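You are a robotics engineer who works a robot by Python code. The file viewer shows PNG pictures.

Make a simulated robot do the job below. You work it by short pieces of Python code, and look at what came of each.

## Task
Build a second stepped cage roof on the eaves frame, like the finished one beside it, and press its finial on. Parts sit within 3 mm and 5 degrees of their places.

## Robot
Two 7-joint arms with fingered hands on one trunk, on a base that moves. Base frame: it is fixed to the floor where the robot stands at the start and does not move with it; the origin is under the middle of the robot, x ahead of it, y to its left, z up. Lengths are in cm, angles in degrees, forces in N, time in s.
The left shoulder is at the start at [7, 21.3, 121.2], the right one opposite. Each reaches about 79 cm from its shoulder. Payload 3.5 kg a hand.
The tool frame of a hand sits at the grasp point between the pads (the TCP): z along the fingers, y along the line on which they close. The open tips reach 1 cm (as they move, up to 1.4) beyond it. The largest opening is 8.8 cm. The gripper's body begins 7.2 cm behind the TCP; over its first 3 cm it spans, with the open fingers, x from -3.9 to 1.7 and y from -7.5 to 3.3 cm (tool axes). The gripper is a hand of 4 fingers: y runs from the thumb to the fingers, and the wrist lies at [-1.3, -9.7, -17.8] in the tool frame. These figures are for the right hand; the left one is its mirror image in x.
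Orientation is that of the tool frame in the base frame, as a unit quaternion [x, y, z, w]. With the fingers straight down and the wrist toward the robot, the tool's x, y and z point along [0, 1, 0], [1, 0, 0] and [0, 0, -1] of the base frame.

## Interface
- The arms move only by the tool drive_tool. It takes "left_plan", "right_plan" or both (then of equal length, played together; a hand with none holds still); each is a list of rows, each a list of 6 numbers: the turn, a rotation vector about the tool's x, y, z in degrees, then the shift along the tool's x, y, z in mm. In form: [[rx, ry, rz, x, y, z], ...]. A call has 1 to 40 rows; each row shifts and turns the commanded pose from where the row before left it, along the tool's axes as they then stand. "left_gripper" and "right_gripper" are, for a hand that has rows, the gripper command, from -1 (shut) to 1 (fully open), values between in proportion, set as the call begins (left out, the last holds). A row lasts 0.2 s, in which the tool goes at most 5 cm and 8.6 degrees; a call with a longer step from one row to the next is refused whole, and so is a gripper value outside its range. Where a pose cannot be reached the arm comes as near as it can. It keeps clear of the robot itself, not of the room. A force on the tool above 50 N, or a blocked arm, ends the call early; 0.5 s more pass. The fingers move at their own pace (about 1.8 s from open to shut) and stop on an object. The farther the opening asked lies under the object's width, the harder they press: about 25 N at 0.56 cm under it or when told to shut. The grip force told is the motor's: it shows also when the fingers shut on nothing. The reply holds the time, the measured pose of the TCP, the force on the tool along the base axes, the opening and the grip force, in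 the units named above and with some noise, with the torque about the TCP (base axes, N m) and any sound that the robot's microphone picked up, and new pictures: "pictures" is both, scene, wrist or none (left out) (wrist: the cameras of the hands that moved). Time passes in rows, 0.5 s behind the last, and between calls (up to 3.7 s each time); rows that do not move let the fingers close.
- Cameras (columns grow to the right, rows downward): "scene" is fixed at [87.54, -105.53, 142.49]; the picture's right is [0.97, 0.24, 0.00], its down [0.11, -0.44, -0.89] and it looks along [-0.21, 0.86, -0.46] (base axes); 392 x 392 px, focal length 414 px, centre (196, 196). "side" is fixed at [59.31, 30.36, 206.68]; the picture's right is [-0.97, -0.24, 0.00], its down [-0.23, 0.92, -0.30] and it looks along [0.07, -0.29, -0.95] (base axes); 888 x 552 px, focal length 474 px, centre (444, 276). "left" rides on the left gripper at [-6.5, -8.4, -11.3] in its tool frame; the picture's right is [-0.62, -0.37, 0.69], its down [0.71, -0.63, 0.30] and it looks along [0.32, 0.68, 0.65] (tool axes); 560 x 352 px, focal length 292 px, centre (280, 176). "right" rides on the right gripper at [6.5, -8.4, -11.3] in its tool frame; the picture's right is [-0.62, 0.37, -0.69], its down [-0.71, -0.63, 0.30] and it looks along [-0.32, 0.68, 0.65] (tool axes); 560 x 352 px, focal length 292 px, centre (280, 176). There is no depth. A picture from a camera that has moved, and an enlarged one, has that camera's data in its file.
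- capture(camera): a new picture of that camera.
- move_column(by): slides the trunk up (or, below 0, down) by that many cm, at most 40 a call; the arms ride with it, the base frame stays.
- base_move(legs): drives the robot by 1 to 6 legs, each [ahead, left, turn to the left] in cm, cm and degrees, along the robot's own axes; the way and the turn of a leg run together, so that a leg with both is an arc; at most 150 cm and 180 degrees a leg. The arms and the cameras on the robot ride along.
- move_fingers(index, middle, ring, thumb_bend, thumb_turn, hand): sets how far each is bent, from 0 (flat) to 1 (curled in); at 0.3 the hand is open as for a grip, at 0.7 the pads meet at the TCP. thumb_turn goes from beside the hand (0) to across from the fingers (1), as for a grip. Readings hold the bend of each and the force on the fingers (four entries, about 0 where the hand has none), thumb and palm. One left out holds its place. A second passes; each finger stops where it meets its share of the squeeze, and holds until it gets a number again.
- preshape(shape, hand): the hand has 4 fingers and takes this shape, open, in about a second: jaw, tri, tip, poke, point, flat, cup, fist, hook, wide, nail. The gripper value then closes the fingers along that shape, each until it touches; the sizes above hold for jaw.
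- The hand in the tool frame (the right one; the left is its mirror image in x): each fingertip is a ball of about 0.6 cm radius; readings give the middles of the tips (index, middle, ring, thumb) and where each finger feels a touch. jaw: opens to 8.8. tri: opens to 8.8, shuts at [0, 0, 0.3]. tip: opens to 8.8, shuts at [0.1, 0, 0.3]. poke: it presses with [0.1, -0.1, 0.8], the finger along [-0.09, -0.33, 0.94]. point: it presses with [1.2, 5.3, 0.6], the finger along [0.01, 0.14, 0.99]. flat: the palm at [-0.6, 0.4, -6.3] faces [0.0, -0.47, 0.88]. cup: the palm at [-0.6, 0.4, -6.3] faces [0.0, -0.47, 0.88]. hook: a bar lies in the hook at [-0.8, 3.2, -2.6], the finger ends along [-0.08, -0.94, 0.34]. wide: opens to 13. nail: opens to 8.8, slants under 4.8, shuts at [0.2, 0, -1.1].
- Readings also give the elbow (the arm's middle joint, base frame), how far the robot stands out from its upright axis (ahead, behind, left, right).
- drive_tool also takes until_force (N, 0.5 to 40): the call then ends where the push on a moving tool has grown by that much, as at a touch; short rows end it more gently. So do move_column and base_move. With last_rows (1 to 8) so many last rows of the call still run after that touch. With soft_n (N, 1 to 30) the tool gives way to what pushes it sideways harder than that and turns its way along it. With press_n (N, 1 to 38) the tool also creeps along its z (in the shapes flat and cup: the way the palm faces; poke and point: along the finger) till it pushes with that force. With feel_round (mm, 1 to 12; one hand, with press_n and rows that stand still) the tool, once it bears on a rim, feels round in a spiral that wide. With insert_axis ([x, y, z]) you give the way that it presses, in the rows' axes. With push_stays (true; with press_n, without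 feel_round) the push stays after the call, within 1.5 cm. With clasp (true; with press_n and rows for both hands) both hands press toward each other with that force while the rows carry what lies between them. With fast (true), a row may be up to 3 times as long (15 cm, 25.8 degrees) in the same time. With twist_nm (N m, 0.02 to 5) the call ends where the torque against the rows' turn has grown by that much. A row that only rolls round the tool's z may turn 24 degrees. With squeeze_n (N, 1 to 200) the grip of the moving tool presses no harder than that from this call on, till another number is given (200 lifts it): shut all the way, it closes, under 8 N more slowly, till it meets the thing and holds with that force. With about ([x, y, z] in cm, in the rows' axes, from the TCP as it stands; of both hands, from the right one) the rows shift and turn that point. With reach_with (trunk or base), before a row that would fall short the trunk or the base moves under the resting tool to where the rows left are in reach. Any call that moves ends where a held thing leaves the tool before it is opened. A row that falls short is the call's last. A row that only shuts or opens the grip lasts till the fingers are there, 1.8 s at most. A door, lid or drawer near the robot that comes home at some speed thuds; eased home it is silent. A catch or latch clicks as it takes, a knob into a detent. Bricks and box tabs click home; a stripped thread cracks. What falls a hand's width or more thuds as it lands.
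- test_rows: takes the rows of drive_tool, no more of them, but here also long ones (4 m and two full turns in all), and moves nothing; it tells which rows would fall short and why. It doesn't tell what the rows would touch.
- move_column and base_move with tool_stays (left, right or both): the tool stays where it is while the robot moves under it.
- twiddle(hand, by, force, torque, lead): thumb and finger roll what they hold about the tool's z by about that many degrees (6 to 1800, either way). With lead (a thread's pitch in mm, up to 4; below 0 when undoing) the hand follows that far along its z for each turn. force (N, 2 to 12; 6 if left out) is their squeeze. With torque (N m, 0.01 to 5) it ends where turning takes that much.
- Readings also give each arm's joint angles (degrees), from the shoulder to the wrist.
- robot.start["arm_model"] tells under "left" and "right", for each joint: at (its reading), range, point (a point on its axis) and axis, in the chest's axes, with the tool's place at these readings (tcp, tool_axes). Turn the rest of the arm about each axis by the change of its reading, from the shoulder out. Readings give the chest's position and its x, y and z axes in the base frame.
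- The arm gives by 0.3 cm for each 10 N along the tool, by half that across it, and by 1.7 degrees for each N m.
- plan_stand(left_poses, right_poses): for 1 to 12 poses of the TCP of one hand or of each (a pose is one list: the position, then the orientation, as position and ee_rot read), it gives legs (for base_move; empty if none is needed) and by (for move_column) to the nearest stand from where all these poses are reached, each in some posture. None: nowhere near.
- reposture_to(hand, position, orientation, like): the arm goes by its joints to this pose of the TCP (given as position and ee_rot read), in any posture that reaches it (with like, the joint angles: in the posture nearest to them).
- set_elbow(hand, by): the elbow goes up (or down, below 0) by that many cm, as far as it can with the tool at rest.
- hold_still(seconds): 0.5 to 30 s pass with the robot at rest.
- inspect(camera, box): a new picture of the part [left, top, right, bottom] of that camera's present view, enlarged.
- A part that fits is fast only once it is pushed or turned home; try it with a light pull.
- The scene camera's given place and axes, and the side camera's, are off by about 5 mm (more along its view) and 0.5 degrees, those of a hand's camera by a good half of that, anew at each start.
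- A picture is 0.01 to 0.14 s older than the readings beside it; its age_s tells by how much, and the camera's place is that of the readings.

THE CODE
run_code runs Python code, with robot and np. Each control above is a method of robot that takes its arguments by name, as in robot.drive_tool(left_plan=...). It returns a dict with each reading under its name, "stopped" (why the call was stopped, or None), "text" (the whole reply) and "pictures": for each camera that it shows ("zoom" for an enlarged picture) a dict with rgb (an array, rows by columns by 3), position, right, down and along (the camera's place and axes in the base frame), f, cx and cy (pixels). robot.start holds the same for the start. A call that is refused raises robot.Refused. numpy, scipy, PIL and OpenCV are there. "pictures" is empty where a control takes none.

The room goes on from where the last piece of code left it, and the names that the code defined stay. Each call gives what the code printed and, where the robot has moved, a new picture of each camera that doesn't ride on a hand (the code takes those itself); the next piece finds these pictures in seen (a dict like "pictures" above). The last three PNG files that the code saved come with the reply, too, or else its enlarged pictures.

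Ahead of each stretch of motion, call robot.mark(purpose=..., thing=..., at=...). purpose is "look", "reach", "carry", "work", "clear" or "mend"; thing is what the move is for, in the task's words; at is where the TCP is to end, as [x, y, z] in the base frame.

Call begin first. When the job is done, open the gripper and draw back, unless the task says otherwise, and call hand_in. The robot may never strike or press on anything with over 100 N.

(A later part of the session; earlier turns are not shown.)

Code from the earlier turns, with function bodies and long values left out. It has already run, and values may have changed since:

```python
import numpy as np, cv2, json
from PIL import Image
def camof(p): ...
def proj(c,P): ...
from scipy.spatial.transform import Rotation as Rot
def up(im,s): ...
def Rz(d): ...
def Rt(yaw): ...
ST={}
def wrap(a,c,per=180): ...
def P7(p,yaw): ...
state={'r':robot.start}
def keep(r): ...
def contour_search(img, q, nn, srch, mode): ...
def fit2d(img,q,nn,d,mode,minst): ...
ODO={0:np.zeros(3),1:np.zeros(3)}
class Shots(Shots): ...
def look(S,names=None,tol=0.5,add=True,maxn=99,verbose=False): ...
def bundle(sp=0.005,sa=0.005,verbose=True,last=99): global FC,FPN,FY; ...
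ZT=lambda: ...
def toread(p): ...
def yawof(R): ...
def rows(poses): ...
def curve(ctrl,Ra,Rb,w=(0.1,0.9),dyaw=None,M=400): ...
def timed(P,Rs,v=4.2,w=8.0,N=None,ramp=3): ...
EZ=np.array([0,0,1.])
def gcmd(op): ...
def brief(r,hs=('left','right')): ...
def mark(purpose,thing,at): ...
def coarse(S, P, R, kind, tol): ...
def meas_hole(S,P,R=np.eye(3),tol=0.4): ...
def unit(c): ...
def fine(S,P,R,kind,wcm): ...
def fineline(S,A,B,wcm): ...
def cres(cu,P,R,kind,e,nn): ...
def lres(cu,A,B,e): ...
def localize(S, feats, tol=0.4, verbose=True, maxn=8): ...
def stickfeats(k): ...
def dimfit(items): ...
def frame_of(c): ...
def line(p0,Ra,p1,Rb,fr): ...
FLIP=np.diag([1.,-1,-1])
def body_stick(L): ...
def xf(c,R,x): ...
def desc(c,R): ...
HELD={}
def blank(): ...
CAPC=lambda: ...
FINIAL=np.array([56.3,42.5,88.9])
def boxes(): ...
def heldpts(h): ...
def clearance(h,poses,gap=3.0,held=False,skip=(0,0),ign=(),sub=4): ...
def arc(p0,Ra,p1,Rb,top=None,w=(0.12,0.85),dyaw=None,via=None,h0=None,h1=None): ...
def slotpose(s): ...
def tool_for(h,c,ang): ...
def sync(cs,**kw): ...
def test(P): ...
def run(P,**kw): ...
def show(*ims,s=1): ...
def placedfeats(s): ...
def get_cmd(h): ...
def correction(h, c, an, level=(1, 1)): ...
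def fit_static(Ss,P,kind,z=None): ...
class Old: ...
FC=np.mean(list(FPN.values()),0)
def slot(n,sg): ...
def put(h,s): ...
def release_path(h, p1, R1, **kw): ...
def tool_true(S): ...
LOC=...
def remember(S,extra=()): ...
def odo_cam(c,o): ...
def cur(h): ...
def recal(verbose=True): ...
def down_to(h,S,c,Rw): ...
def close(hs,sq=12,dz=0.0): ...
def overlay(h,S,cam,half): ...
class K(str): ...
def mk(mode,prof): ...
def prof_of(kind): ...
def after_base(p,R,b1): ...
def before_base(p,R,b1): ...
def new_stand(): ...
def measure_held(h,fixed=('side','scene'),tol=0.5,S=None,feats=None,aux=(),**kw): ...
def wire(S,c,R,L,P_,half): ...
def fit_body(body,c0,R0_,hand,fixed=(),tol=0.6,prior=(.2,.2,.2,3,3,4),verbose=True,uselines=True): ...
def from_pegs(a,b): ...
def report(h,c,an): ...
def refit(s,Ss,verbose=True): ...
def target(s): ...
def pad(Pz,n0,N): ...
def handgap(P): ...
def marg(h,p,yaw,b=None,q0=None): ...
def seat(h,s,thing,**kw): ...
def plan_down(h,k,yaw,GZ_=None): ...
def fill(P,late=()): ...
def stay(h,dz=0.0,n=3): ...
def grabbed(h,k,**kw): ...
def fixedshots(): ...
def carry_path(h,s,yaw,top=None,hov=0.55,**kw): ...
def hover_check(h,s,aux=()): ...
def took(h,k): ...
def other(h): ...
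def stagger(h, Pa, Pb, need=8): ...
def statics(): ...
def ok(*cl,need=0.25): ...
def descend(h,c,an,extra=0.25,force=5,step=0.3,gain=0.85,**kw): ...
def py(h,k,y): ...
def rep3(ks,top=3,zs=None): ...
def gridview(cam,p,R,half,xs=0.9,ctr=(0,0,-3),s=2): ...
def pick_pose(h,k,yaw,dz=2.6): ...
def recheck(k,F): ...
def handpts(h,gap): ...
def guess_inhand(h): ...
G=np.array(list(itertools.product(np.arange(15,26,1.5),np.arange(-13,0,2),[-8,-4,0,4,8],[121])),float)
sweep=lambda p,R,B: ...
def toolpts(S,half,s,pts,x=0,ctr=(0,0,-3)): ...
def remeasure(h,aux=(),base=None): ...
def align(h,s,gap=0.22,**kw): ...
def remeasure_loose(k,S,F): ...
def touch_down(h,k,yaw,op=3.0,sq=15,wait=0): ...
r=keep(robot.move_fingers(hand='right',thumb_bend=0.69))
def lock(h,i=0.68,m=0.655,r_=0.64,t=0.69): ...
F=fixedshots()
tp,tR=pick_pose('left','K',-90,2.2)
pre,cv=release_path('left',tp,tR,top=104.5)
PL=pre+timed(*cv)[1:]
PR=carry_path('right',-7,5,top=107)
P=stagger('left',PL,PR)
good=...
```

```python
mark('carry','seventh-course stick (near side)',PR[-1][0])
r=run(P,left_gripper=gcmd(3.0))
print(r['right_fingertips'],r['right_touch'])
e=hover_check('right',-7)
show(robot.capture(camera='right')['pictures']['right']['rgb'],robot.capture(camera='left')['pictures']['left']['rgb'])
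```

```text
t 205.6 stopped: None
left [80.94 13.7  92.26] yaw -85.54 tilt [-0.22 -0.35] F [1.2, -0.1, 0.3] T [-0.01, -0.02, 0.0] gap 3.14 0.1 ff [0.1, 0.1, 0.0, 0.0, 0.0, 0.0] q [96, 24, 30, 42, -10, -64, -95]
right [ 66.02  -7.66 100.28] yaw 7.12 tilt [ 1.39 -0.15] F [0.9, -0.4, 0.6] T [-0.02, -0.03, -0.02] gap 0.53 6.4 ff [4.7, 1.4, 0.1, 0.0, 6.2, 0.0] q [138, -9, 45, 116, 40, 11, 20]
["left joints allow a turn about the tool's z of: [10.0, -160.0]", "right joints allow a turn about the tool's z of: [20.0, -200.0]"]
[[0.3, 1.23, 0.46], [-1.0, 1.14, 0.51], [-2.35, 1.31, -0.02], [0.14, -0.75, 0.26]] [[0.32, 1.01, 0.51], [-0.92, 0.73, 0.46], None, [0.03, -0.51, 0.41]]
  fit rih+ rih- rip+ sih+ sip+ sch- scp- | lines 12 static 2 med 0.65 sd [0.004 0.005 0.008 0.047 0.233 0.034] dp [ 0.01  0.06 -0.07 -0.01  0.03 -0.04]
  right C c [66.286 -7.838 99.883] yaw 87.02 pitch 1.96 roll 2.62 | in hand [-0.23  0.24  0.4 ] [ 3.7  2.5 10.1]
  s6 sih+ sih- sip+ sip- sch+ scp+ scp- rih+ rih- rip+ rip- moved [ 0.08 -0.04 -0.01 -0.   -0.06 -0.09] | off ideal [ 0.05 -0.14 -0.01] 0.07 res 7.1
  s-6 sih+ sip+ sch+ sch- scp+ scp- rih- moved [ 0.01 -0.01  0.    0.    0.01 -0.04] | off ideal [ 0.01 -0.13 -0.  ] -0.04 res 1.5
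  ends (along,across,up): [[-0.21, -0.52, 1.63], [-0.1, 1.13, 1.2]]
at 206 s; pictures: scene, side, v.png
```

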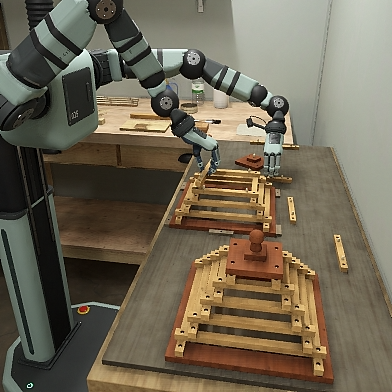

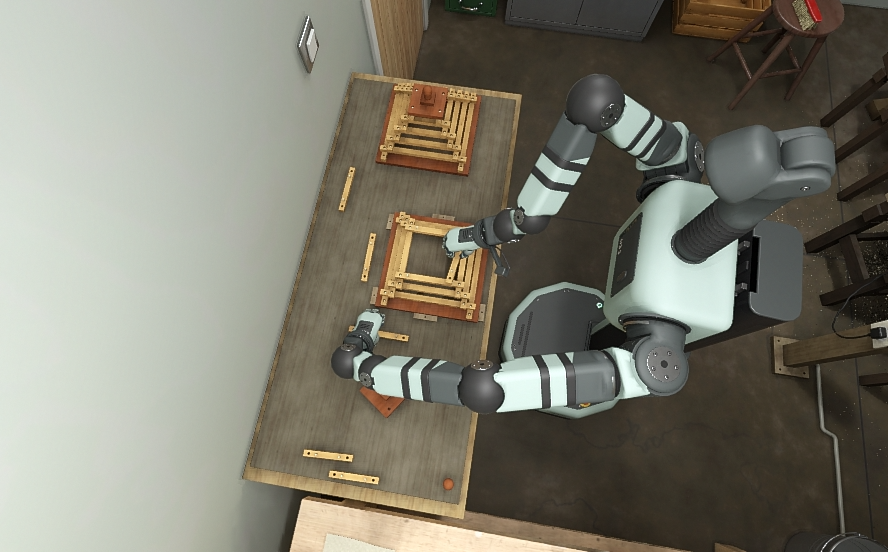

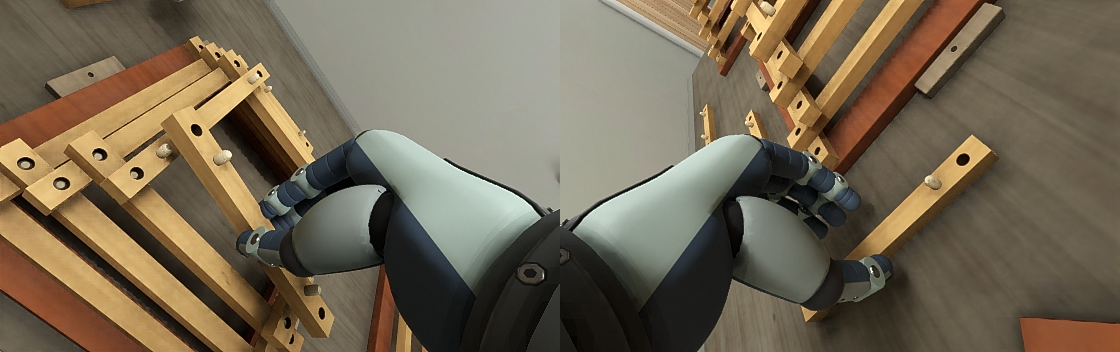

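```python
e=align('right',-7,gap=0.3)
```

```text
t 206.6 stopped: None
right [66.38 -7.36 99.96] yaw 14.71 tilt [ 1.49 -2.01] F [0.1, 0.4, 0.1] T [0.03, 0.02, -0.03] gap 0.53 6.2 ff [4.7, 1.5, 0.0, 0.1, 6.1, 0.1] q [136, -7, 44, 115, 37, 12, 10]
["right joints allow a turn about the tool's z of: [20.0, -190.0]"]
[[0.3, 1.23, 0.46], [-1.0, 1.14, 0.51], [-2.35, 1.31, -0.02], [0.14, -0.75, 0.26]]
  fit rih+ rih- rip+ rip- sih+ sip+ sch- scp+ scp- | lines 14 static 1 med 0.63 sd [0.004 0.006 0.007 0.076 0.233 0.037] dp [ 0.08 -0.1   0.12 -0.17 -0.13 -0.07]
  right C c [66.715 -7.588 99.662] yaw 94.53 pitch 0.17 roll 2.67 | in hand [-0.23  0.23  0.39] [ 3.8  2.6 10. ]
  ends (along,across,up): [[0.06, -0.15, 1.22], [0.06, -0.14, 1.18]]
at 207 s; pictures: scene, side, 2814_zoom.png, 2815_zoom.png, 2816_zoom.png
```

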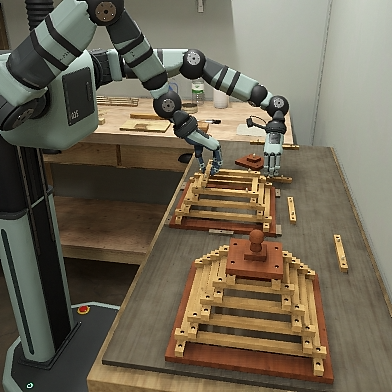

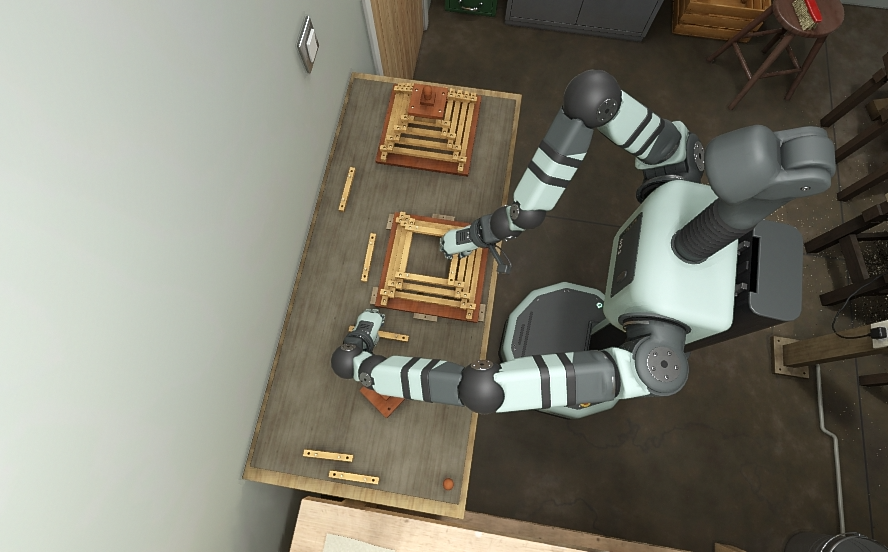

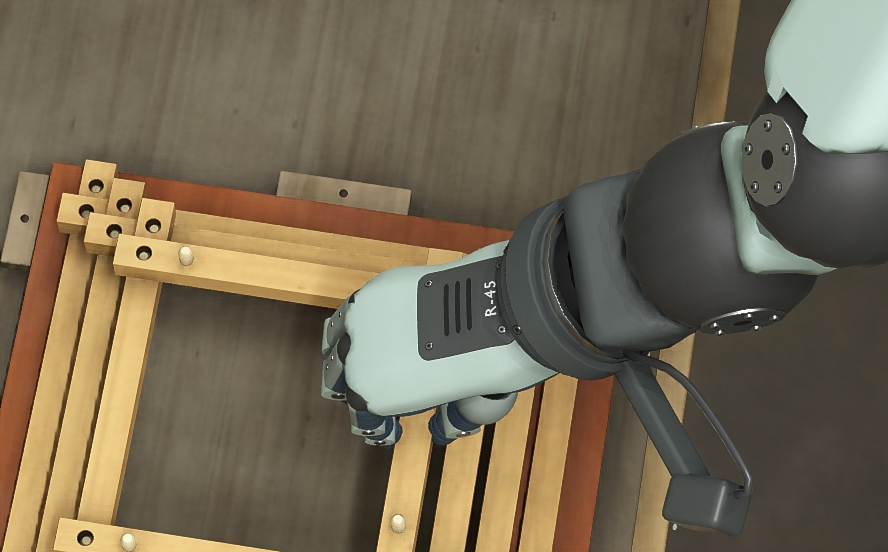

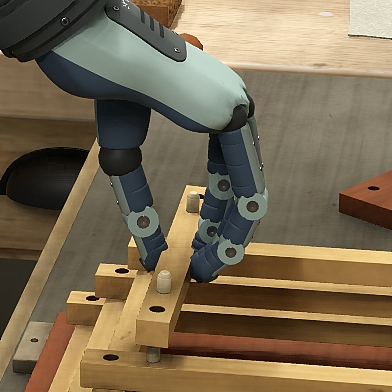

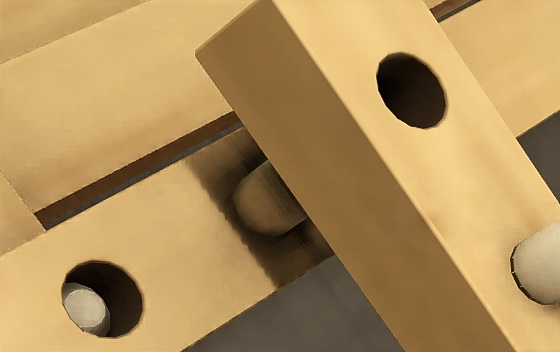

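```python
e=seat('right',-7,'seventh-course stick (near side)',force=4)
print(state['r']['right_fingertips'])
show(robot.capture(camera='right')['pictures']['right']['rgb'])
```

```text
t 208.2 stopped: None
right [66.32 -7.39 98.78] yaw 14.75 tilt [ 3.19 -1.87] F [-0.6, -0.8, 2.6] T [0.02, -0.01, 0.0] gap 0.53 6.6 ff [4.6, 1.4, 0.1, 0.0, 6.6, 0.0] q [135, -8, 44, 115, 37, 16, 11]
["right joints allow a turn about the tool's z of: [20.0, -180.0]"]
  fit rih+ rih- rip+ rip- sih+ sip+ sch+ sch- scp+ scp- | lines 13 static 1 med 0.74 sd [0.004 0.005 0.005 0.055 0.252 0.036] dp [-0.04 -0.05  0.02 -0.17 -0.21 -0.01]
  right C c [66.65  -7.58  98.467] yaw 94.72 pitch 0.03 roll 0.05 | in hand [-0.23  0.2   0.34] [2.7 2.5 9.8]
  ends (along,across,up): [[0.07, -0.06, 0.0], [0.07, -0.1, -0.0]]
[[0.3, 1.23, 0.46], [-1.0, 1.14, 0.51], [-2.35, 1.31, -0.02], [0.14, -0.75, 0.26]]
at 208 s; pictures: scene, side, v.png
```

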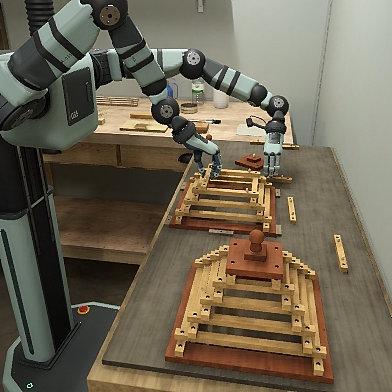

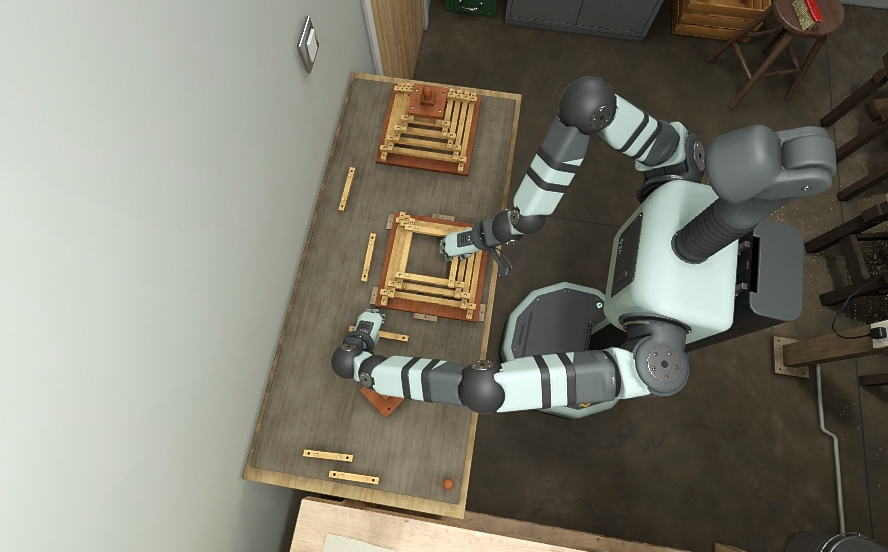

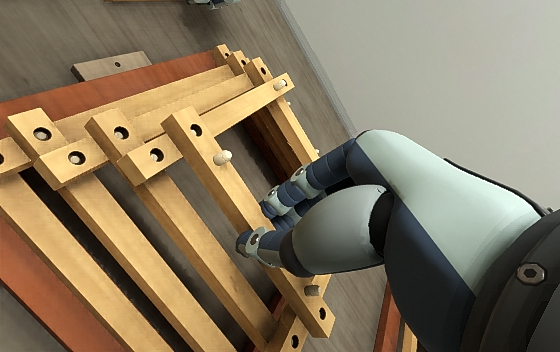

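```python
put('right',-7)
S=Shots('left'); localize(S,statics(),0.5,verbose=True); F=fixedshots()
remeasure_loose('K',S,F)
print(tool_true(S)[0].round(2),pick_pose('left','K',-90,0)[0].round(2),yawof(tool_true(S)[1]),yawof(pick_pose('left','K',-90,0)[1]))
B=(28.5,-9,4,121.2)
def mm(h,p,ys,b=B): return [(y,marg(h,np.array(p),y,b)[0]) for y in ys]
print('H',mm('left',ST['H']['c'],(6,)),'F',mm('right',ST['F']['c'],(4,)))
print('7+ L',mm('left',slot(7,1),(-10,5)))
print('8+ L',mm('left',slot(8,1),(-100,-85,95,80)),'8- R',mm('right',slot(8,-1),(95,110,-85,-70)))
print('Q',mm('left',ST['Q']['c'],(98,-82)),'R',mm('left',ST['R']['c'],(96,-84)))
print('9',mm('left',slot(9,1),(-10,5)),mm('left',slot(9,-1),(-10,5)))
print('cap',mm('left',CAPC()+EZ*1.2,(-119,-29,61)),mm('left',FC+EZ*13.2,(-85,5,95)))
print('fin',mm('left',FINIAL+EZ*3,(-30,0,30,60,90)),mm('left',FC+EZ*16.5,(-85,-45,5,45)))
```

```text
left dp [ 0.031 -0.048  0.146 -0.056 -0.025 -0.104] {'Kh1': 1.1, 'Kp1': 1.7, 'scrl': 0.7, 'Hp0': 0.1, 'Hh0': 0.7, 'scrfr': 0.2, 'Fh0': 1.2, 'm3+1+1': 0.9}
  fit leh+ lep+ sih+ sip+ sch- scp- | lines 9 static 8 med 0.98 sd [0.004 0.019 0.011 0.295 0.11  0.177] dp [ 0.   -0.03  0.13 -0.02  0.03 -0.15]
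K c [80.997 13.637 90.055] yaw -175.84 pitch -0.17 roll 0.15
[81.08 13.57 92.28] [81.   13.64 90.07] -85.6274370465724 -85.84305020271665
H [(6, 19)] F [(4, 25)]
7+ L [(-10, 27), (5, 20)]
8+ L [(-100, 40), (-85, 34), (95, -21), (80, -20)] 8- R [(95, 34), (110, 33), (-85, 0), (-70, 2)]
Q [(98, 15), (-82, -26)] R [(96, 29), (-84, -24)]
9 [(-10, 28), (5, 19)] [(-10, 16), (5, 15)]
cap [(-119, 32), (-29, 38), (61, 30)] [(-85, 36), (5, 19), (95, -27)]
fin [(-30, 27), (0, 26), (30, 18), (60, 11), (90, 17)] [(-85, 37), (-45, 24), (5, 21), (45, 3)]
at 208 s; pictures: 2860_zoom.png, 2861_zoom.png, 2862_zoom.png
```

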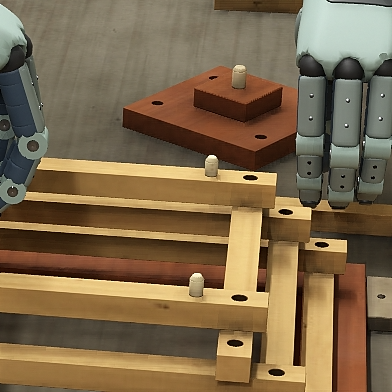

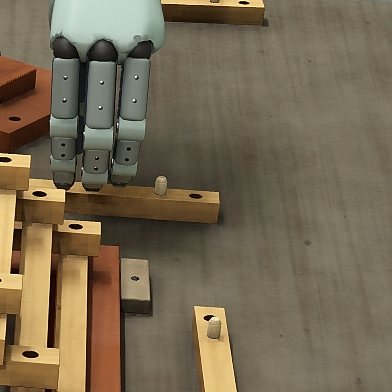

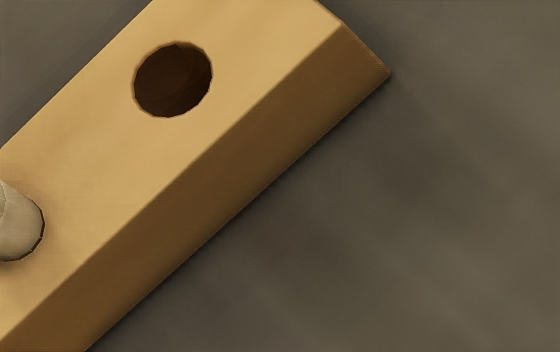

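```python
mark('reach','seventh-course stick',pick_pose('left','K',-90,0.1)[0])
r=touch_down('left','K',-90)
if r is not None:
    lock('left'); c,R=grabbed('left','K')
    show(robot.capture(camera='left')['pictures']['left']['rgb'])
```

```text
[('Kpeg', (2.0, 5)), ('s1', (2.55, 6)), ('frame', (2.88, 6)), ('fpeg', (3.6, 6))]
7 rows: ['every row is in reach']
t 210.1 stopped: stopped in row 7 (left hand): the force on the tool changed by as much as was asked; the commanded pose now lies on the row's line, as far along as the tool got
left [80.88 13.72 90.2 ] yaw -86.23 tilt [0.22 0.12] F [-1.2, 0.7, 0.7] T [-0.02, -0.01, -0.01] gap 3.14 0.1 ff [1.0, 0.3, 0.0, 0.1, 0.0, 0.0] q [93, 23, 30, 39, -10, -64, -96]
["left joints allow a turn about the tool's z of: [10.0, -160.0]", "stopped in row 7 (left hand): the force on the tool changed by as much as was asked; the commanded pose now lies on the row's line, as far along as the tool got"]
t 211.4 stopped: None
left [80.98 13.79 90.39] yaw -86.34 tilt [0.34 0.01] F [0.2, -2.1, 2.8] T [-0.05, -0.05, -0.04] gap 1.17 2.9 ff [0.1, 3.9, 0.0, 0.0, 0.9, 0.0] q [93, 23, 30, 39, -10, -64, -96]
[0.6, 0.61, 0.63, 0.67, 1.0]
  left tips [[-0.59, 1.65, 0.37], [0.86, 1.5, 0.52], [2.3, 1.33, 0.07], [0.17, -0.98, 0.18]] touch [None, [0.71, 1.25, 0.98], None, [0.11, -0.51, 0.33]]
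  fit leh+ leh- lep- sih+ sih- sip- sch+ scp+ | lines 13 static 7 med 0.62 sd [0.004 0.004 0.007 0.333 0.074 0.038] dp [-0.05 -0.1   0.06 -0.19  0.12  0.01]
  left K c [81.094 13.266 90.135] yaw 10.71 pitch -0.02 roll 5.18 | in hand [-0.    0.37  0.26] [ 5.  -0.6 -6.8]
at 212 s; pictures: scene, side, v.png
```

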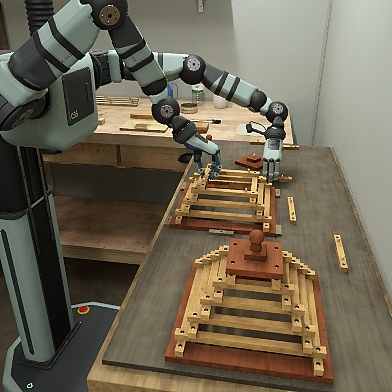

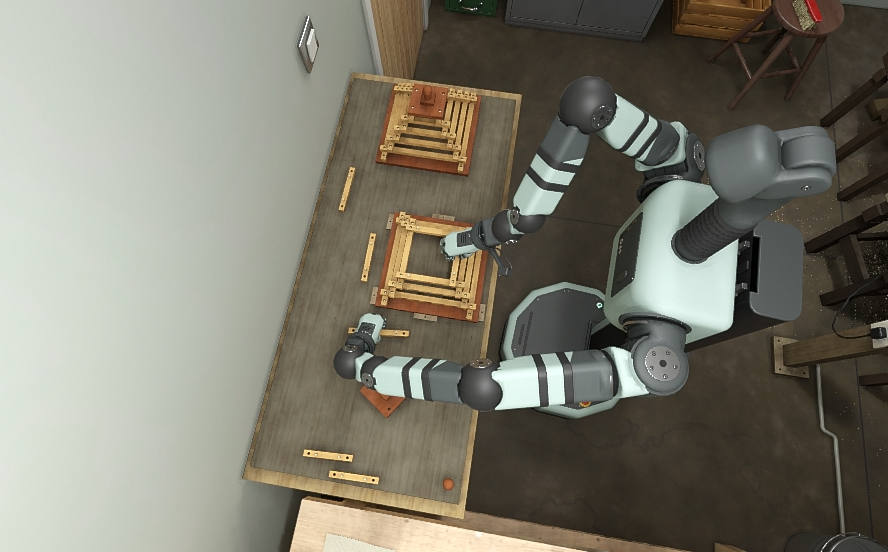

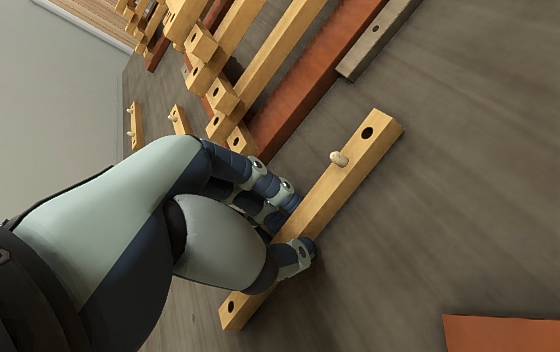

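```python
lock('left'); r=state['r']; print(r['left_fingertips'],r['left_touch']); remeasure('left')
show(robot.capture(camera='left')['pictures']['left']['rgb'])
```

```text
t 212.8 stopped: None
left [80.95 13.83 90.36] yaw -86.23 tilt [0.22 0.12] F [0.3, -0.7, 2.2] T [-0.06, 0.02, -0.02] gap 1.1 6.0 ff [3.3, 3.7, 0.0, 0.0, 4.3, 0.0] q [93, 23, 30, 39, -10, -64, -96]
[0.6, 0.65, 0.65, 0.68, 1.0]
[[-0.53, 1.51, 0.52], [0.91, 1.05, 0.36], [2.25, 1.25, -0.02], [0.15, -0.99, 0.26]] [[-0.84, 1.48, 0.96], [0.78, 0.78, 0.4], None, [0.14, -0.6, 0.32]]
  fit leh+ leh- lep- sih- sip- sch+ scp+ | lines 11 static 7 med 1.18 sd [0.005 0.005 0.008 0.267 0.082 0.046] dp [-0.08 -0.02  0.05  0.04  0.09 -0.07]
  left K c [80.992 13.475 90.071] yaw 13.01 pitch 0.12 roll -2.52 | in hand [-0.09  0.17  0.34] [-2.5  0.3 -9.2]
  fit leh+ leh- lep- sih- sip- sch+ scp+ | lines 12 static 7 med 1.11 sd [0.005 0.005 0.008 0.238 0.092 0.048] dp [-0.08 -0.03  0.06  0.04  0.08 -0.08]
  left K c [80.991 13.473 90.071] yaw 12.99 pitch 0.09 roll -2.73 | in hand [-0.09  0.17  0.33] [-2.7  0.2 -9.2]
  fit leh+ leh- lep- sih- sip- sch+ scp+ | lines 12 static 7 med 1.13 sd [0.005 0.005 0.008 0.239 0.085 0.048] dp [-0.08 -0.03  0.05  0.04  0.09 -0.08]
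  left K c [80.991 13.473 90.071] yaw 12.99 pitch 0.09 roll -2.73 | in hand [-0.09  0.17  0.33] [-2.7  0.2 -9.2]
  fit leh+ leh- lep- sih- sip- sch+ scp+ | lines 12 static 7 med 1.18 sd [0.005 0.005 0.008 0.247 0.074 0.049] dp [-0.08 -0.03  0.05  0.04  0.09 -0.07]
  left K c [80.992 13.474 90.071] yaw 13.00 pitch 0.11 roll -2.69 | in hand [-0.09  0.17  0.34] [-2.7  0.3 -9.2]
  fit leh+ leh- lep- sih- sip- sch+ scp+ | lines 12 static 7 med 1.13 sd [0.005 0.005 0.008 0.238 0.093 0.048] dp [-0.08 -0.03  0.05  0.04  0.09 -0.08]
  left K c [80.992 13.473 90.071] yaw 12.99 pitch 0.10 roll -2.71 | in hand [-0.09  0.17  0.34] [-2.7  0.2 -9.2]
  fit leh+ leh- lep- sih- sip- sch+ scp+ | lines 12 static 7 med 1.24 sd [0.005 0.005 0.008 0.254 0.075 0.052] dp [-0.08 -0.03  0.06  0.03  0.08 -0.07]
  left K c [80.99  13.471 90.069] yaw 13.01 pitch 0.11 roll -2.69 | in hand [-0.09  0.17  0.34] [-2.7  0.2 -9.2]
NO GOOD FIT
at 213 s; pictures: scene, side, v.png
```

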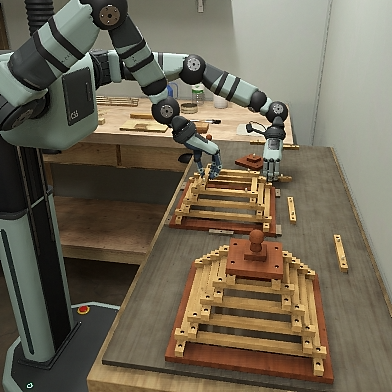

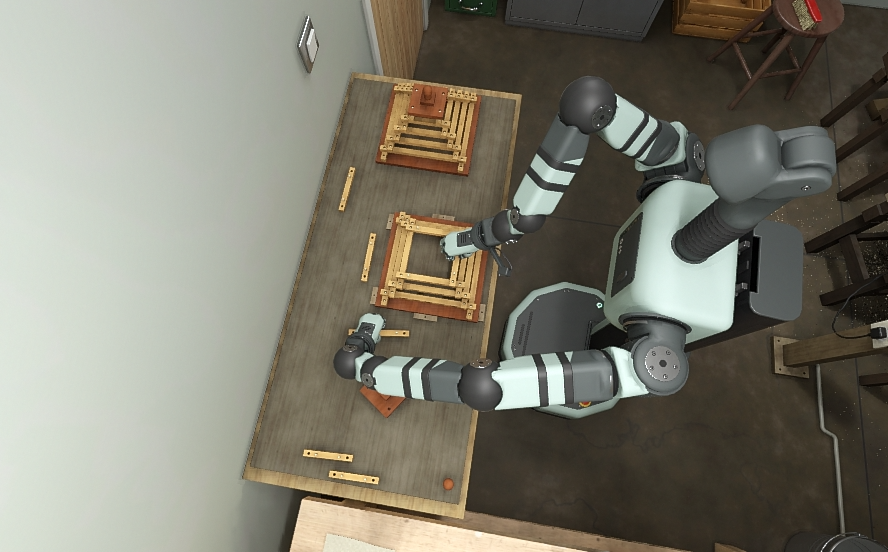

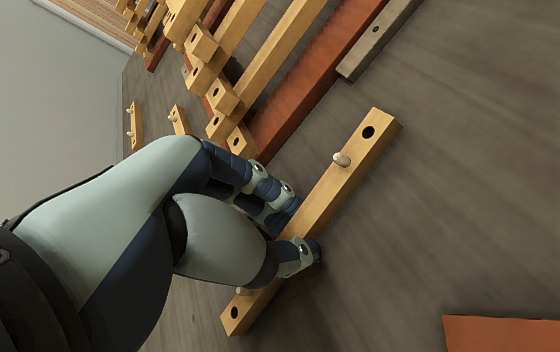

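```python
HELD['left']['R']=Rz(-10)@Rot.from_euler('x',2,degrees=True).as_matrix()@FLIP; HELD['left']['p']=np.array([-0.05,0.22,0.37])
F=fixedshots(); refit(6,F); refit(-6,F)
def carry_soft(h,s,yaw,top,hov=0.6,**kw):
    c,an=target(s); HELD[h]['yaw']=yaw; tp,tR=tool_for(h,c+EZ*(0.92+hov),an); p,R=get_cmd(h)
    return [(p,R),(p+EZ*0.15,R),(p+EZ*0.3,R),(p+EZ*0.4,R)]+timed(*arc(p+EZ*0.55,R,tp,tR,top=top,**kw))
PL=carry_soft('left',7,0,108,w=(0.25,0.9))
pre,cv=release_path('right',np.array([69,-27,103.]),Rt(4),top=105); PR=pre+timed(*cv)[1:]
P=stagger('right',PR,PL)
print(handgap(P),len(PL),len(PR))
good=ok(clearance('right',P['right'],3.0,skip=(1.0,0),ign=('s-7',)),clearance('left',P['left'],1.4,held=True,skip=(1.5,0))) and test(P)
print(good,PL[-1][0],yawof(PL[-1][1])); blank()
```

```text
s6 sih+ sih- sip+ sch+ scp+ moved [-0.19 -0.03  0.    0.    0.   -0.06] | off ideal [-0.14 -0.17 -0.01] 0.01 res 4.7
  s-6 sih+ sip+ sch+ sch- scp+ moved [-0.15 -0.03 -0.01  0.   -0.05  0.05] | off ideal [-0.15 -0.17 -0.01] 0.01 res 3.9
no stagger
7.4 21 12
[('s-7peg', (2.38, 4)), ('s-5', (2.64, 4)), ('s-6', (3.96, 4)), ('s-6peg', (4.16, 6))] [('s6peg', (0.6, 49)), ('s-6peg', (0.6, 49)), ('s6', (1.52, 49)), ('s-6', (1.52, 49))]
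Traceback (most recent call last):
  File "code131", line 10, in <module>
    good=ok(clearance('right',P['right'],3.0,skip=(1.0,0),ign=('s-7',)),clearance('left',P['left'],1.4,held=True,skip=(1.5,0))) and test(P)
                                                                                                                                    ~~~~^^^
  File "code31", line 76, in test
    r=robot.test_rows(**{h+'_plan':rows(v) for h,v in P.items()}); print(len(next(iter(P.values())))-1,'rows:',[l for l in r['text'].split('\n') if 'fingertips' not in l]); return r.get('every row is in reach') or 'every row is in reach' in r['text']
Refused: the rows must be a list of 1 to 40 entries
at 213 s; pictures: scene, side, 2964_zoom.png, 2965_zoom.png, 2966_zoom.png
```

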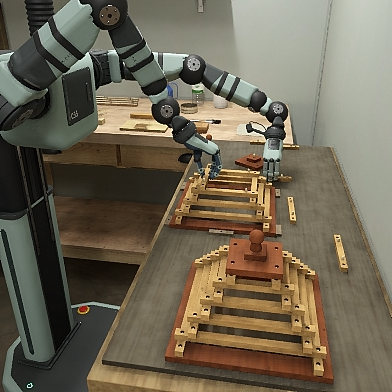

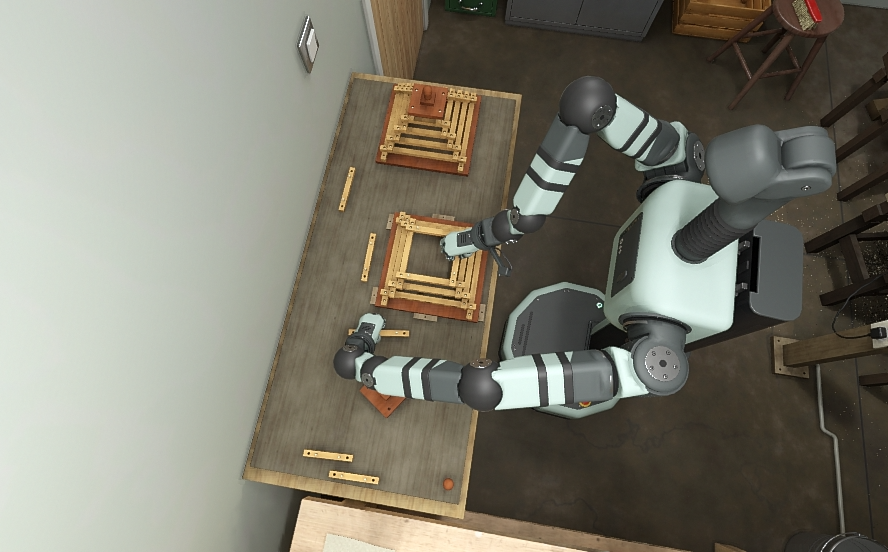

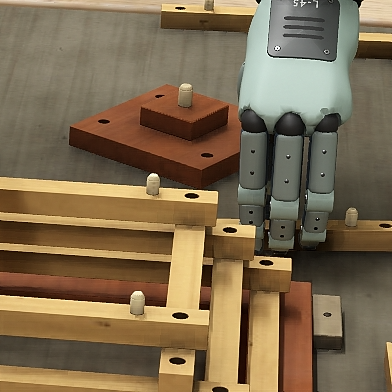

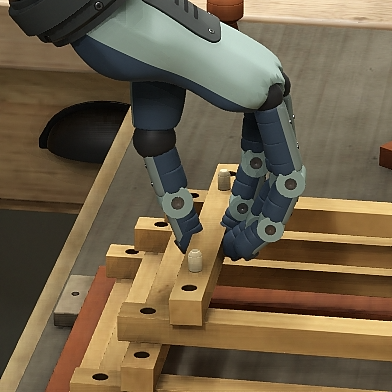

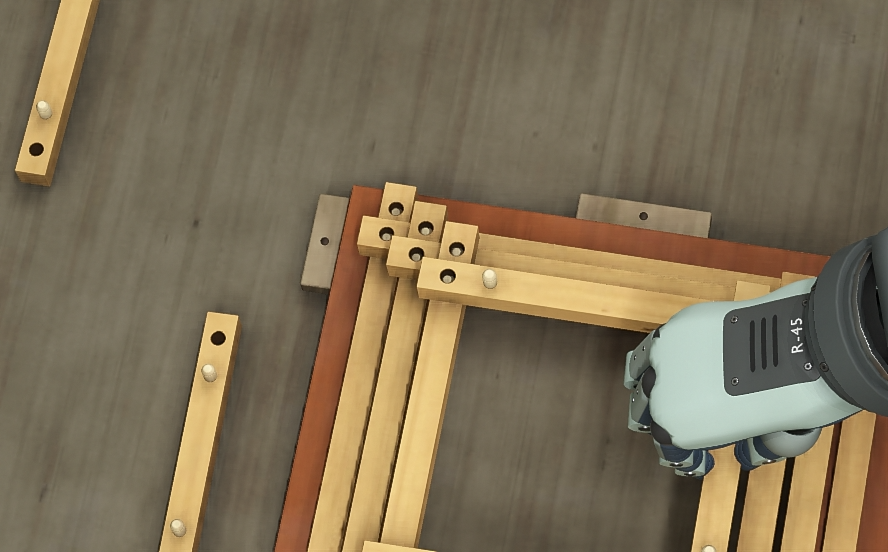

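```python
pre,cv=release_path('right',np.array([69,-29,103.]),Rt(4),top=105); PR=pre+timed(*cv)[1:]
P=stagger('right',PR,PL,need=7)
print(handgap(P),len(PL),len(PR))
good=ok(clearance('right',P['right'],3.0,skip=(1.0,0),ign=('s-7',)),clearance('left',P['left'],1.4,held=True,skip=(1.5,0))) and test(P)
if good:
    mark('carry','seventh-course stick (far side)',PL[-1][0])
    r=run(P,right_gripper=gcmd(3.0))
    print(r['left_fingertips'],r['left_touch'])
    e=hover_check('left',7)
    show(robot.capture(camera='left')['pictures']['left']['rgb'])
```

```text
8.9 21 12
[('s-7peg', (2.33, 4)), ('s-5', (2.72, 4)), ('s-6', (3.94, 4)), ('s-6peg', (4.12, 6))] [('s6peg', (0.6, 20)), ('s-6peg', (0.6, 20)), ('s6', (1.52, 20)), ('s-6', (1.52, 20))]
20 rows: ['every row is in reach']
t 217.9 stopped: None
right [ 69.07 -29.08 103.1 ] yaw 4.19 tilt [0. 0.] F [0.8, -0.3, -0.3] T [0.04, -0.02, -0.02] gap 3.27 0.1 ff [0.0, 0.1, 0.1, 0.0, 0.0, 0.0] q [147, 27, 23, 124, 29, 11, -15]
left [ 76.85  -6.92 100.52] yaw -5.47 tilt [1.89 0.48] F [0.0, -0.2, -0.2] T [0.02, 0.02, 0.01] gap 0.94 5.4 ff [2.4, 2.8, 0.1, 0.0, 5.4, 0.0] q [126, 0, 42, 94, 40, 6, -3]
["left joints allow a turn about the tool's z of: [130.0, -50.0]", "right joints allow a turn about the tool's z of: [140.0, -210.0]"]
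[[-0.56, 1.42, 0.46], [0.87, 1.24, 0.27], [2.28, 1.31, 0.03], [0.16, -0.96, 0.28]] [[-0.6, 1.0, 0.41], [0.81, 0.86, 0.25], None, [0.23, -0.52, 0.3]]
  fit leh+ leh- lep- sih+ sih- sip+ sch+ sch- scp+ scp- | lines 17 static 4 med 0.67 sd [0.003 0.004 0.004 0.036 0.213 0.027] dp [ 0.01 -0.07 -0.06 -0.09  0.02 -0.09]
  left K c [ 77.108  -7.148 100.144] yaw 89.61 pitch 6.75 roll -0.29 | in hand [-0.12  0.24  0.44] [ 1.8  6.2 -4.9]
  s6 sih+ sih- sip+ lep+ moved [ 0.    0.01 -0.   -0.    0.01  0.03] | off ideal [-0.14 -0.16 -0.01] 0.04 res 1.3
  s-6 sch+ sch- scp+ moved [ 0.02 -0.02 -0.    0.    0.03 -0.08] | off ideal [-0.13 -0.18 -0.01] -0.06 res 1.7
  ends (along,across,up): [[-0.4, -0.46, 2.42], [-0.27, 0.66, 0.94]]
at 218 s; pictures: scene, side, v.png
```

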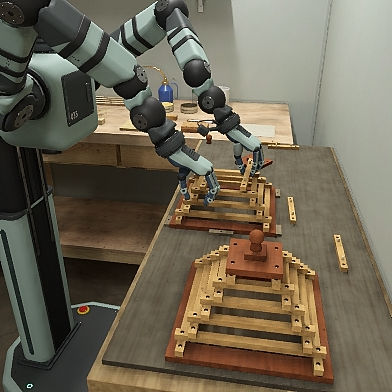

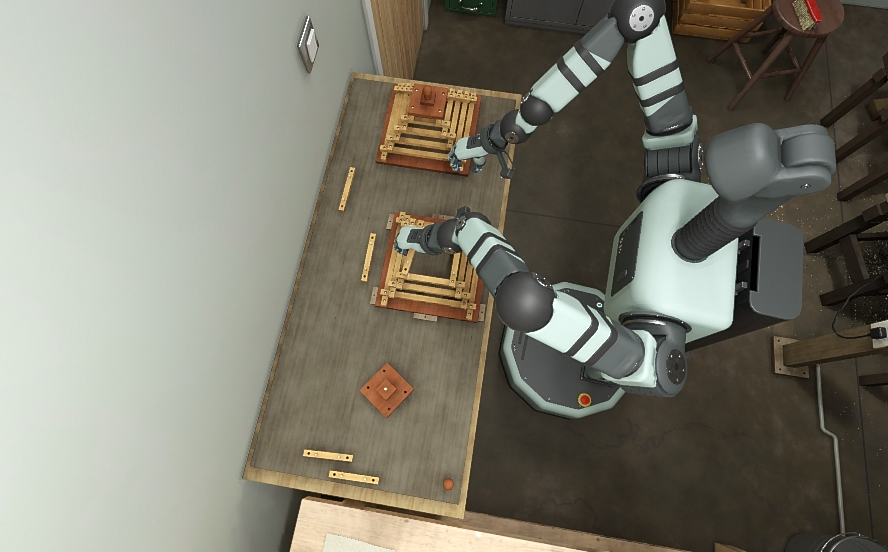

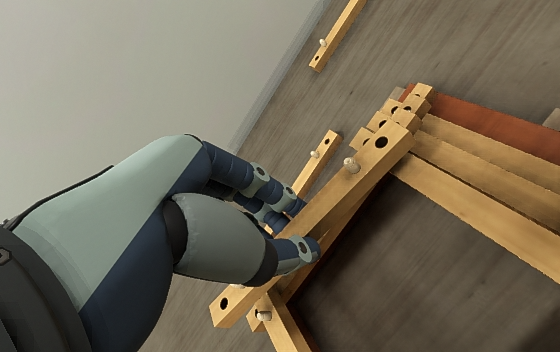

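```python
e=align('left',7,gap=0.3); blank()
```

```text
t 219.0 stopped: None
left [ 77.06  -6.46 100.02] yaw 0.15 tilt [ 3.   -6.39] F [0.3, 0.2, -0.2] T [-0.02, -0.01, 0.0] gap 0.94 4.8 ff [2.4, 2.9, 0.1, 0.1, 5.4, 0.0] q [124, 5, 43, 97, 38, 11, 3]
["left joints allow a turn about the tool's z of: [140.0, -60.0]"]
[[-0.56, 1.42, 0.46], [0.87, 1.24, 0.27], [2.28, 1.31, 0.03], [0.16, -0.96, 0.28]]
  fit leh+ leh- lep- sih+ sih- sip+ sip- sch+ sch- scp+ scp- | lines 16 static 4 med 0.62 sd [0.002 0.004 0.005 0.043 0.226 0.022] dp [ 0.04  0.02  0.01 -0.13 -0.02 -0.04]
  left K c [77.27  -6.636 99.661] yaw 94.95 pitch -0.35 roll -0.78 | in hand [-0.11  0.24  0.45] [ 1.9  6.2 -4.9]
  ends (along,across,up): [[0.16, -0.08, 1.16], [0.16, -0.13, 1.24]]
at 219 s; pictures: scene, side, v.png
```

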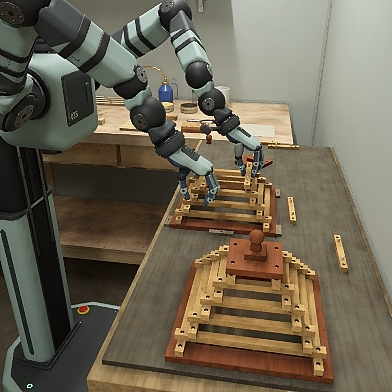

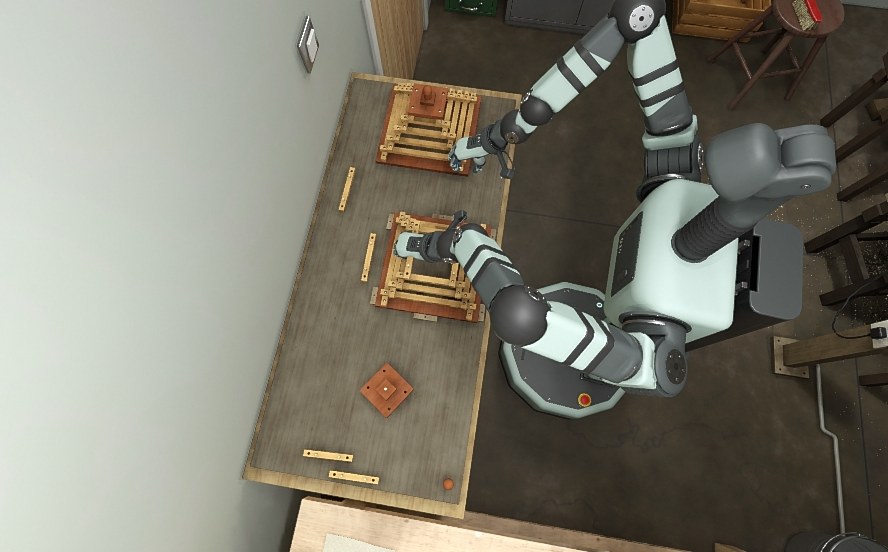

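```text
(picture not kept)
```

```python
def descend(h,c,an,extra=0.25,force=5,step=0.3,gain=0.85,ideal=None,**kw):
    H=HELD[h]; cs,Rs=H['world']; p,R=H['tool']; a=np.degrees(np.arctan2(Rs[1,0],Rs[0,0])); aw=wrap(an,a,H.get('sym',180))
    e=Rot.from_matrix(Rz(a).T@Rs).as_rotvec(); cb=cs-Rs[:,2]*1.2; tb=c-EZ*1.2   # steer the underside, where the pegs enter
    xy=cb[:2]+(tb[:2]-cb[:2])*gain; z1=tb[2]-extra; n=int(np.ceil((cb[2]-z1)/step)); poses=[(p,R)]
    for f in [0.0]+[(i+1)/n for i in range(n)]:
        z=cb[2]+(z1-cb[2])*max(f,0.02); g=0 if ideal is None else np.clip((0.55-(z-tb[2]))/0.5,0,1); q=xy if ideal is None else xy+(ideal[:2]-xy)*g
        Rw=Rz(aw)@Rot.from_rotvec(e*np.array([1-0.6*f,1-f,1])).as_matrix(); b=np.array([q[0],q[1],z]); D=Rw@Rs.T
        poses.append((b+D@(p-cb),D@R))
    return run({h:poses},until_force=force,**kw)
def seat(h,s,thing,**kw):
    c,an=target(s); mark('work',thing,correction(h,c,an)[2]); r=descend(h,c,an,ideal=slotpose(s)[0],**kw)
    measure_held(h,tol=0.5); e=report(h,c,an); print('  off ideal',(HELD[h]['world'][0]-slotpose(s)[0]).round(2)); return e
e=seat('left',7,'seventh-course stick (far side)',force=4)
print(state['r']['left_fingertips'])
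show(robot.capture(camera='left')['pictures']['left']['rgb'])
```

```text
t 221.1 stopped: stopped in row 6 (left hand): the held thing left the tool; the commanded pose is now the measured one
left [77.06 -6.23 98.81] yaw -0.15 tilt [ 2.26 -5.83] F [-0.8, 0.3, 1.3] T [0.0, -0.01, 0.01] gap 0.62 1.9 ff [0.5, 0.9, 0.0, 0.0, 1.8, 0.0] q [123, 4, 42, 96, 37, 11, 2]
["left joints allow a turn about the tool's z of: [130.0, -60.0]", 'stopped in row 6 (left hand): the held thing left the tool; the commanded pose is now the measured one']
  fit leh+ leh- lep- sih+ sih- sip+ sip- sch- scp+ scp- | lines 16 static 4 med 0.65 sd [0.003 0.004 0.006 0.052 0.265 0.024] dp [-0.04 -0.07 -0.01 -0.14  0.06 -0.03]
  left K c [77.278 -6.581 98.445] yaw 94.92 pitch -0.02 roll 0.06 | in hand [-0.29  0.12  0.38] [ 2.1  5.9 -5.2]
  ends (along,across,up): [[0.22, -0.1, -0.02], [0.22, -0.14, -0.02]]
  off ideal [-0.04  0.05 -0.03]
[[-0.52, 1.01, 0.52], [0.72, 1.02, 0.19], [2.28, 1.31, 0.03], [0.21, -0.92, 0.29]]
at 221 s; pictures: scene, side, v.png
```

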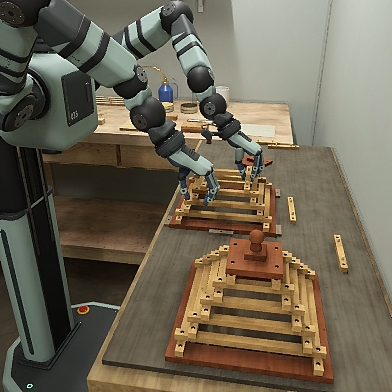

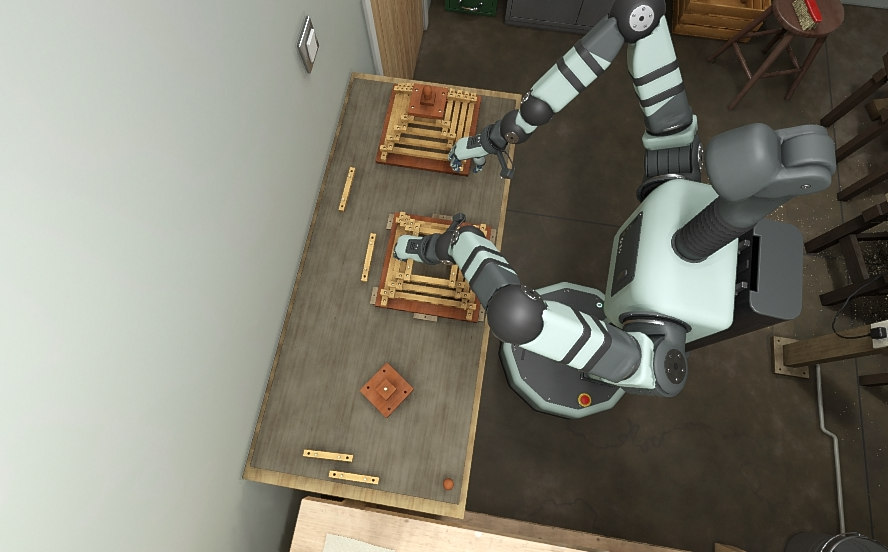

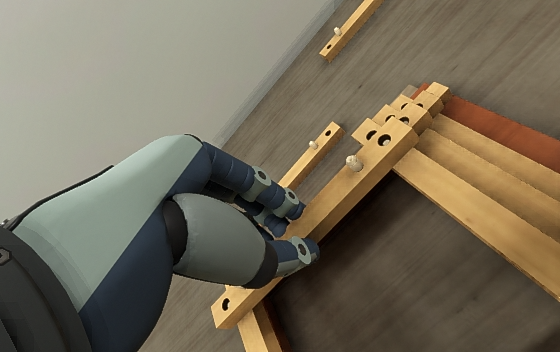

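```python
put('left',7)
r=state['r']; print(r['robot x, y, heading'],[l for l in r['text'].split('\n') if l.startswith(('stands','trunk','chest'))])
for st in ODO:
    vs=[v for v in LOC if v['stand']==st]; print(st,ODO[st].round(2),len(vs))
B=(28.5,-9,4)
p1,R1=before_base(ST['H']['c']+np.array([-1.5,0,13.5]),Rt(4),B); print(p1,yawof(R1))
pre,cv=release_path('left',p1,R1,top=103.5); PL=pre+timed(*cv)[1:]
good=ok(clearance('left',PL,3.0,skip=(1.0,0),ign=('s7',)),clearance('left',sweep(p1,R1,B),3.0),clearance('right',sweep(*cur('right'),B),3.0)) and test({'left':PL})
print(good)
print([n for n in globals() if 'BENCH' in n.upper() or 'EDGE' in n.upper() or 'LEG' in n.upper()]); print(G.min(0),G.max(0))
```

```text
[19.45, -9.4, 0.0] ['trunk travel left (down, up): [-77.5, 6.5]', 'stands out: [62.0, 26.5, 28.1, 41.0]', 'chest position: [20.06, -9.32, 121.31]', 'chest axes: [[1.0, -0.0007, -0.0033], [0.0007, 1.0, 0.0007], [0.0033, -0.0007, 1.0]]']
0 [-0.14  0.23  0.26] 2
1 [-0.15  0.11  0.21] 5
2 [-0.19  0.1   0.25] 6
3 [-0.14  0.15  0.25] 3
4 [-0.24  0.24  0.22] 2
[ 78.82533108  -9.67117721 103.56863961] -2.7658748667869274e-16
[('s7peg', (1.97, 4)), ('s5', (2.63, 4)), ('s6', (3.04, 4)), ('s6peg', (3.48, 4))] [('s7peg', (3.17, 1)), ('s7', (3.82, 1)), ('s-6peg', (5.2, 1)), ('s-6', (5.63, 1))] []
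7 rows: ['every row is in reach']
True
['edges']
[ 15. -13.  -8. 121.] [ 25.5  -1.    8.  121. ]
at 221 s; pictures: scene, side
```

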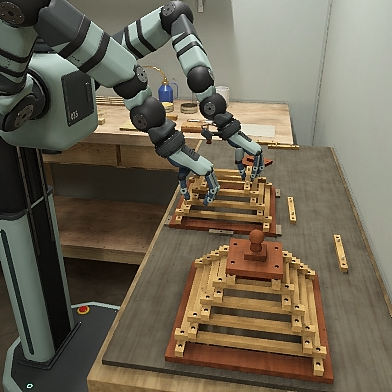

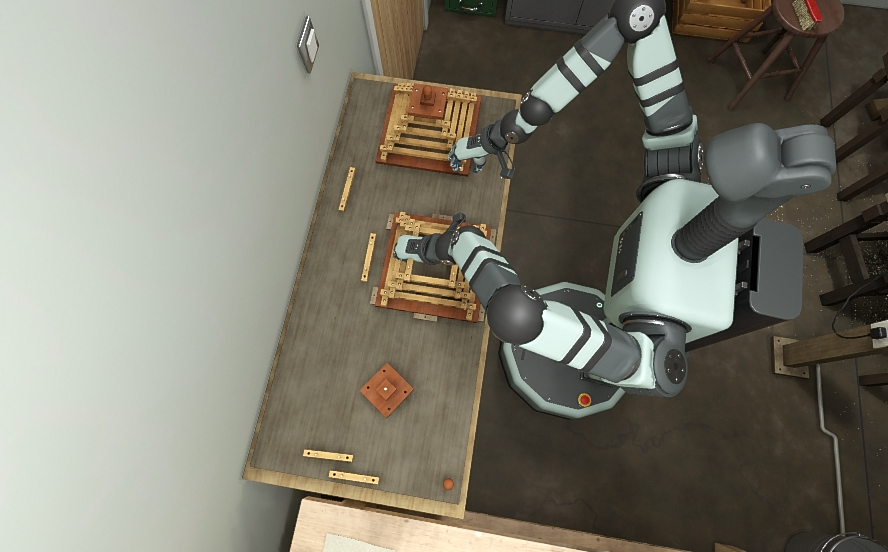

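```python
z=robot.inspect(camera='scene',box=[0,230,162,392])['pictures']['zoom']; z2=robot.inspect(camera='side',box=[400,270,640,420])['pictures']['zoom']
c=Shots('scene').c; 
for nm,zz,cam in(('scene',z,'scene'),('side',z2,'side')):
    cc=Shots(cam).fix(camof(zz)); im=(255*(zz['rgb']/255.)**0.6).astype(np.uint8).copy()
    for (bx,by),col in(((19.45,-9.4),(0,255,0)),((28.5,-9),(255,0,0))):
        for a in np.arange(0,360,6):
            u=proj(cc,np.array([bx+27*np.cos(np.radians(a)),by+27*np.sin(np.radians(a)),18.])); cv2.circle(im,(int(u[0]),int(u[1])),1,col,-1)
    Image.fromarray(up(im,2) if cam=='scene' else im).save(nm+'_b.png')
print([ (v['stand'],v['nom']['position'].round(0).tolist()) for v in LOC])
```

```text
[(0, [42.0, 18.0, 134.0]), (0, [45.0, -11.0, 128.0]), (1, [70.0, 18.0, 134.0]), (1, [75.0, -11.0, 128.0]), (1, [86.0, 3.0, 104.0]), (1, [75.0, 26.0, 104.0]), (1, [60.0, -36.0, 111.0]), (2, [54.0, -15.0, 108.0]), (2, [57.0, -43.0, 111.0]), (2, [80.0, 30.0, 104.0]), (2, [82.0, -33.0, 104.0]), (2, [59.0, 16.0, 104.0]), (2, [82.0, -37.0, 104.0]), (3, [92.0, 2.0, 107.0]), (3, [90.0, -33.0, 109.0]), (3, [84.0, 19.0, 104.0]), (4, [54.0, -27.0, 112.0]), (4, [55.0, 13.0, 104.0])]
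at 221 s; pictures: scene_b.png, side_b.png
```

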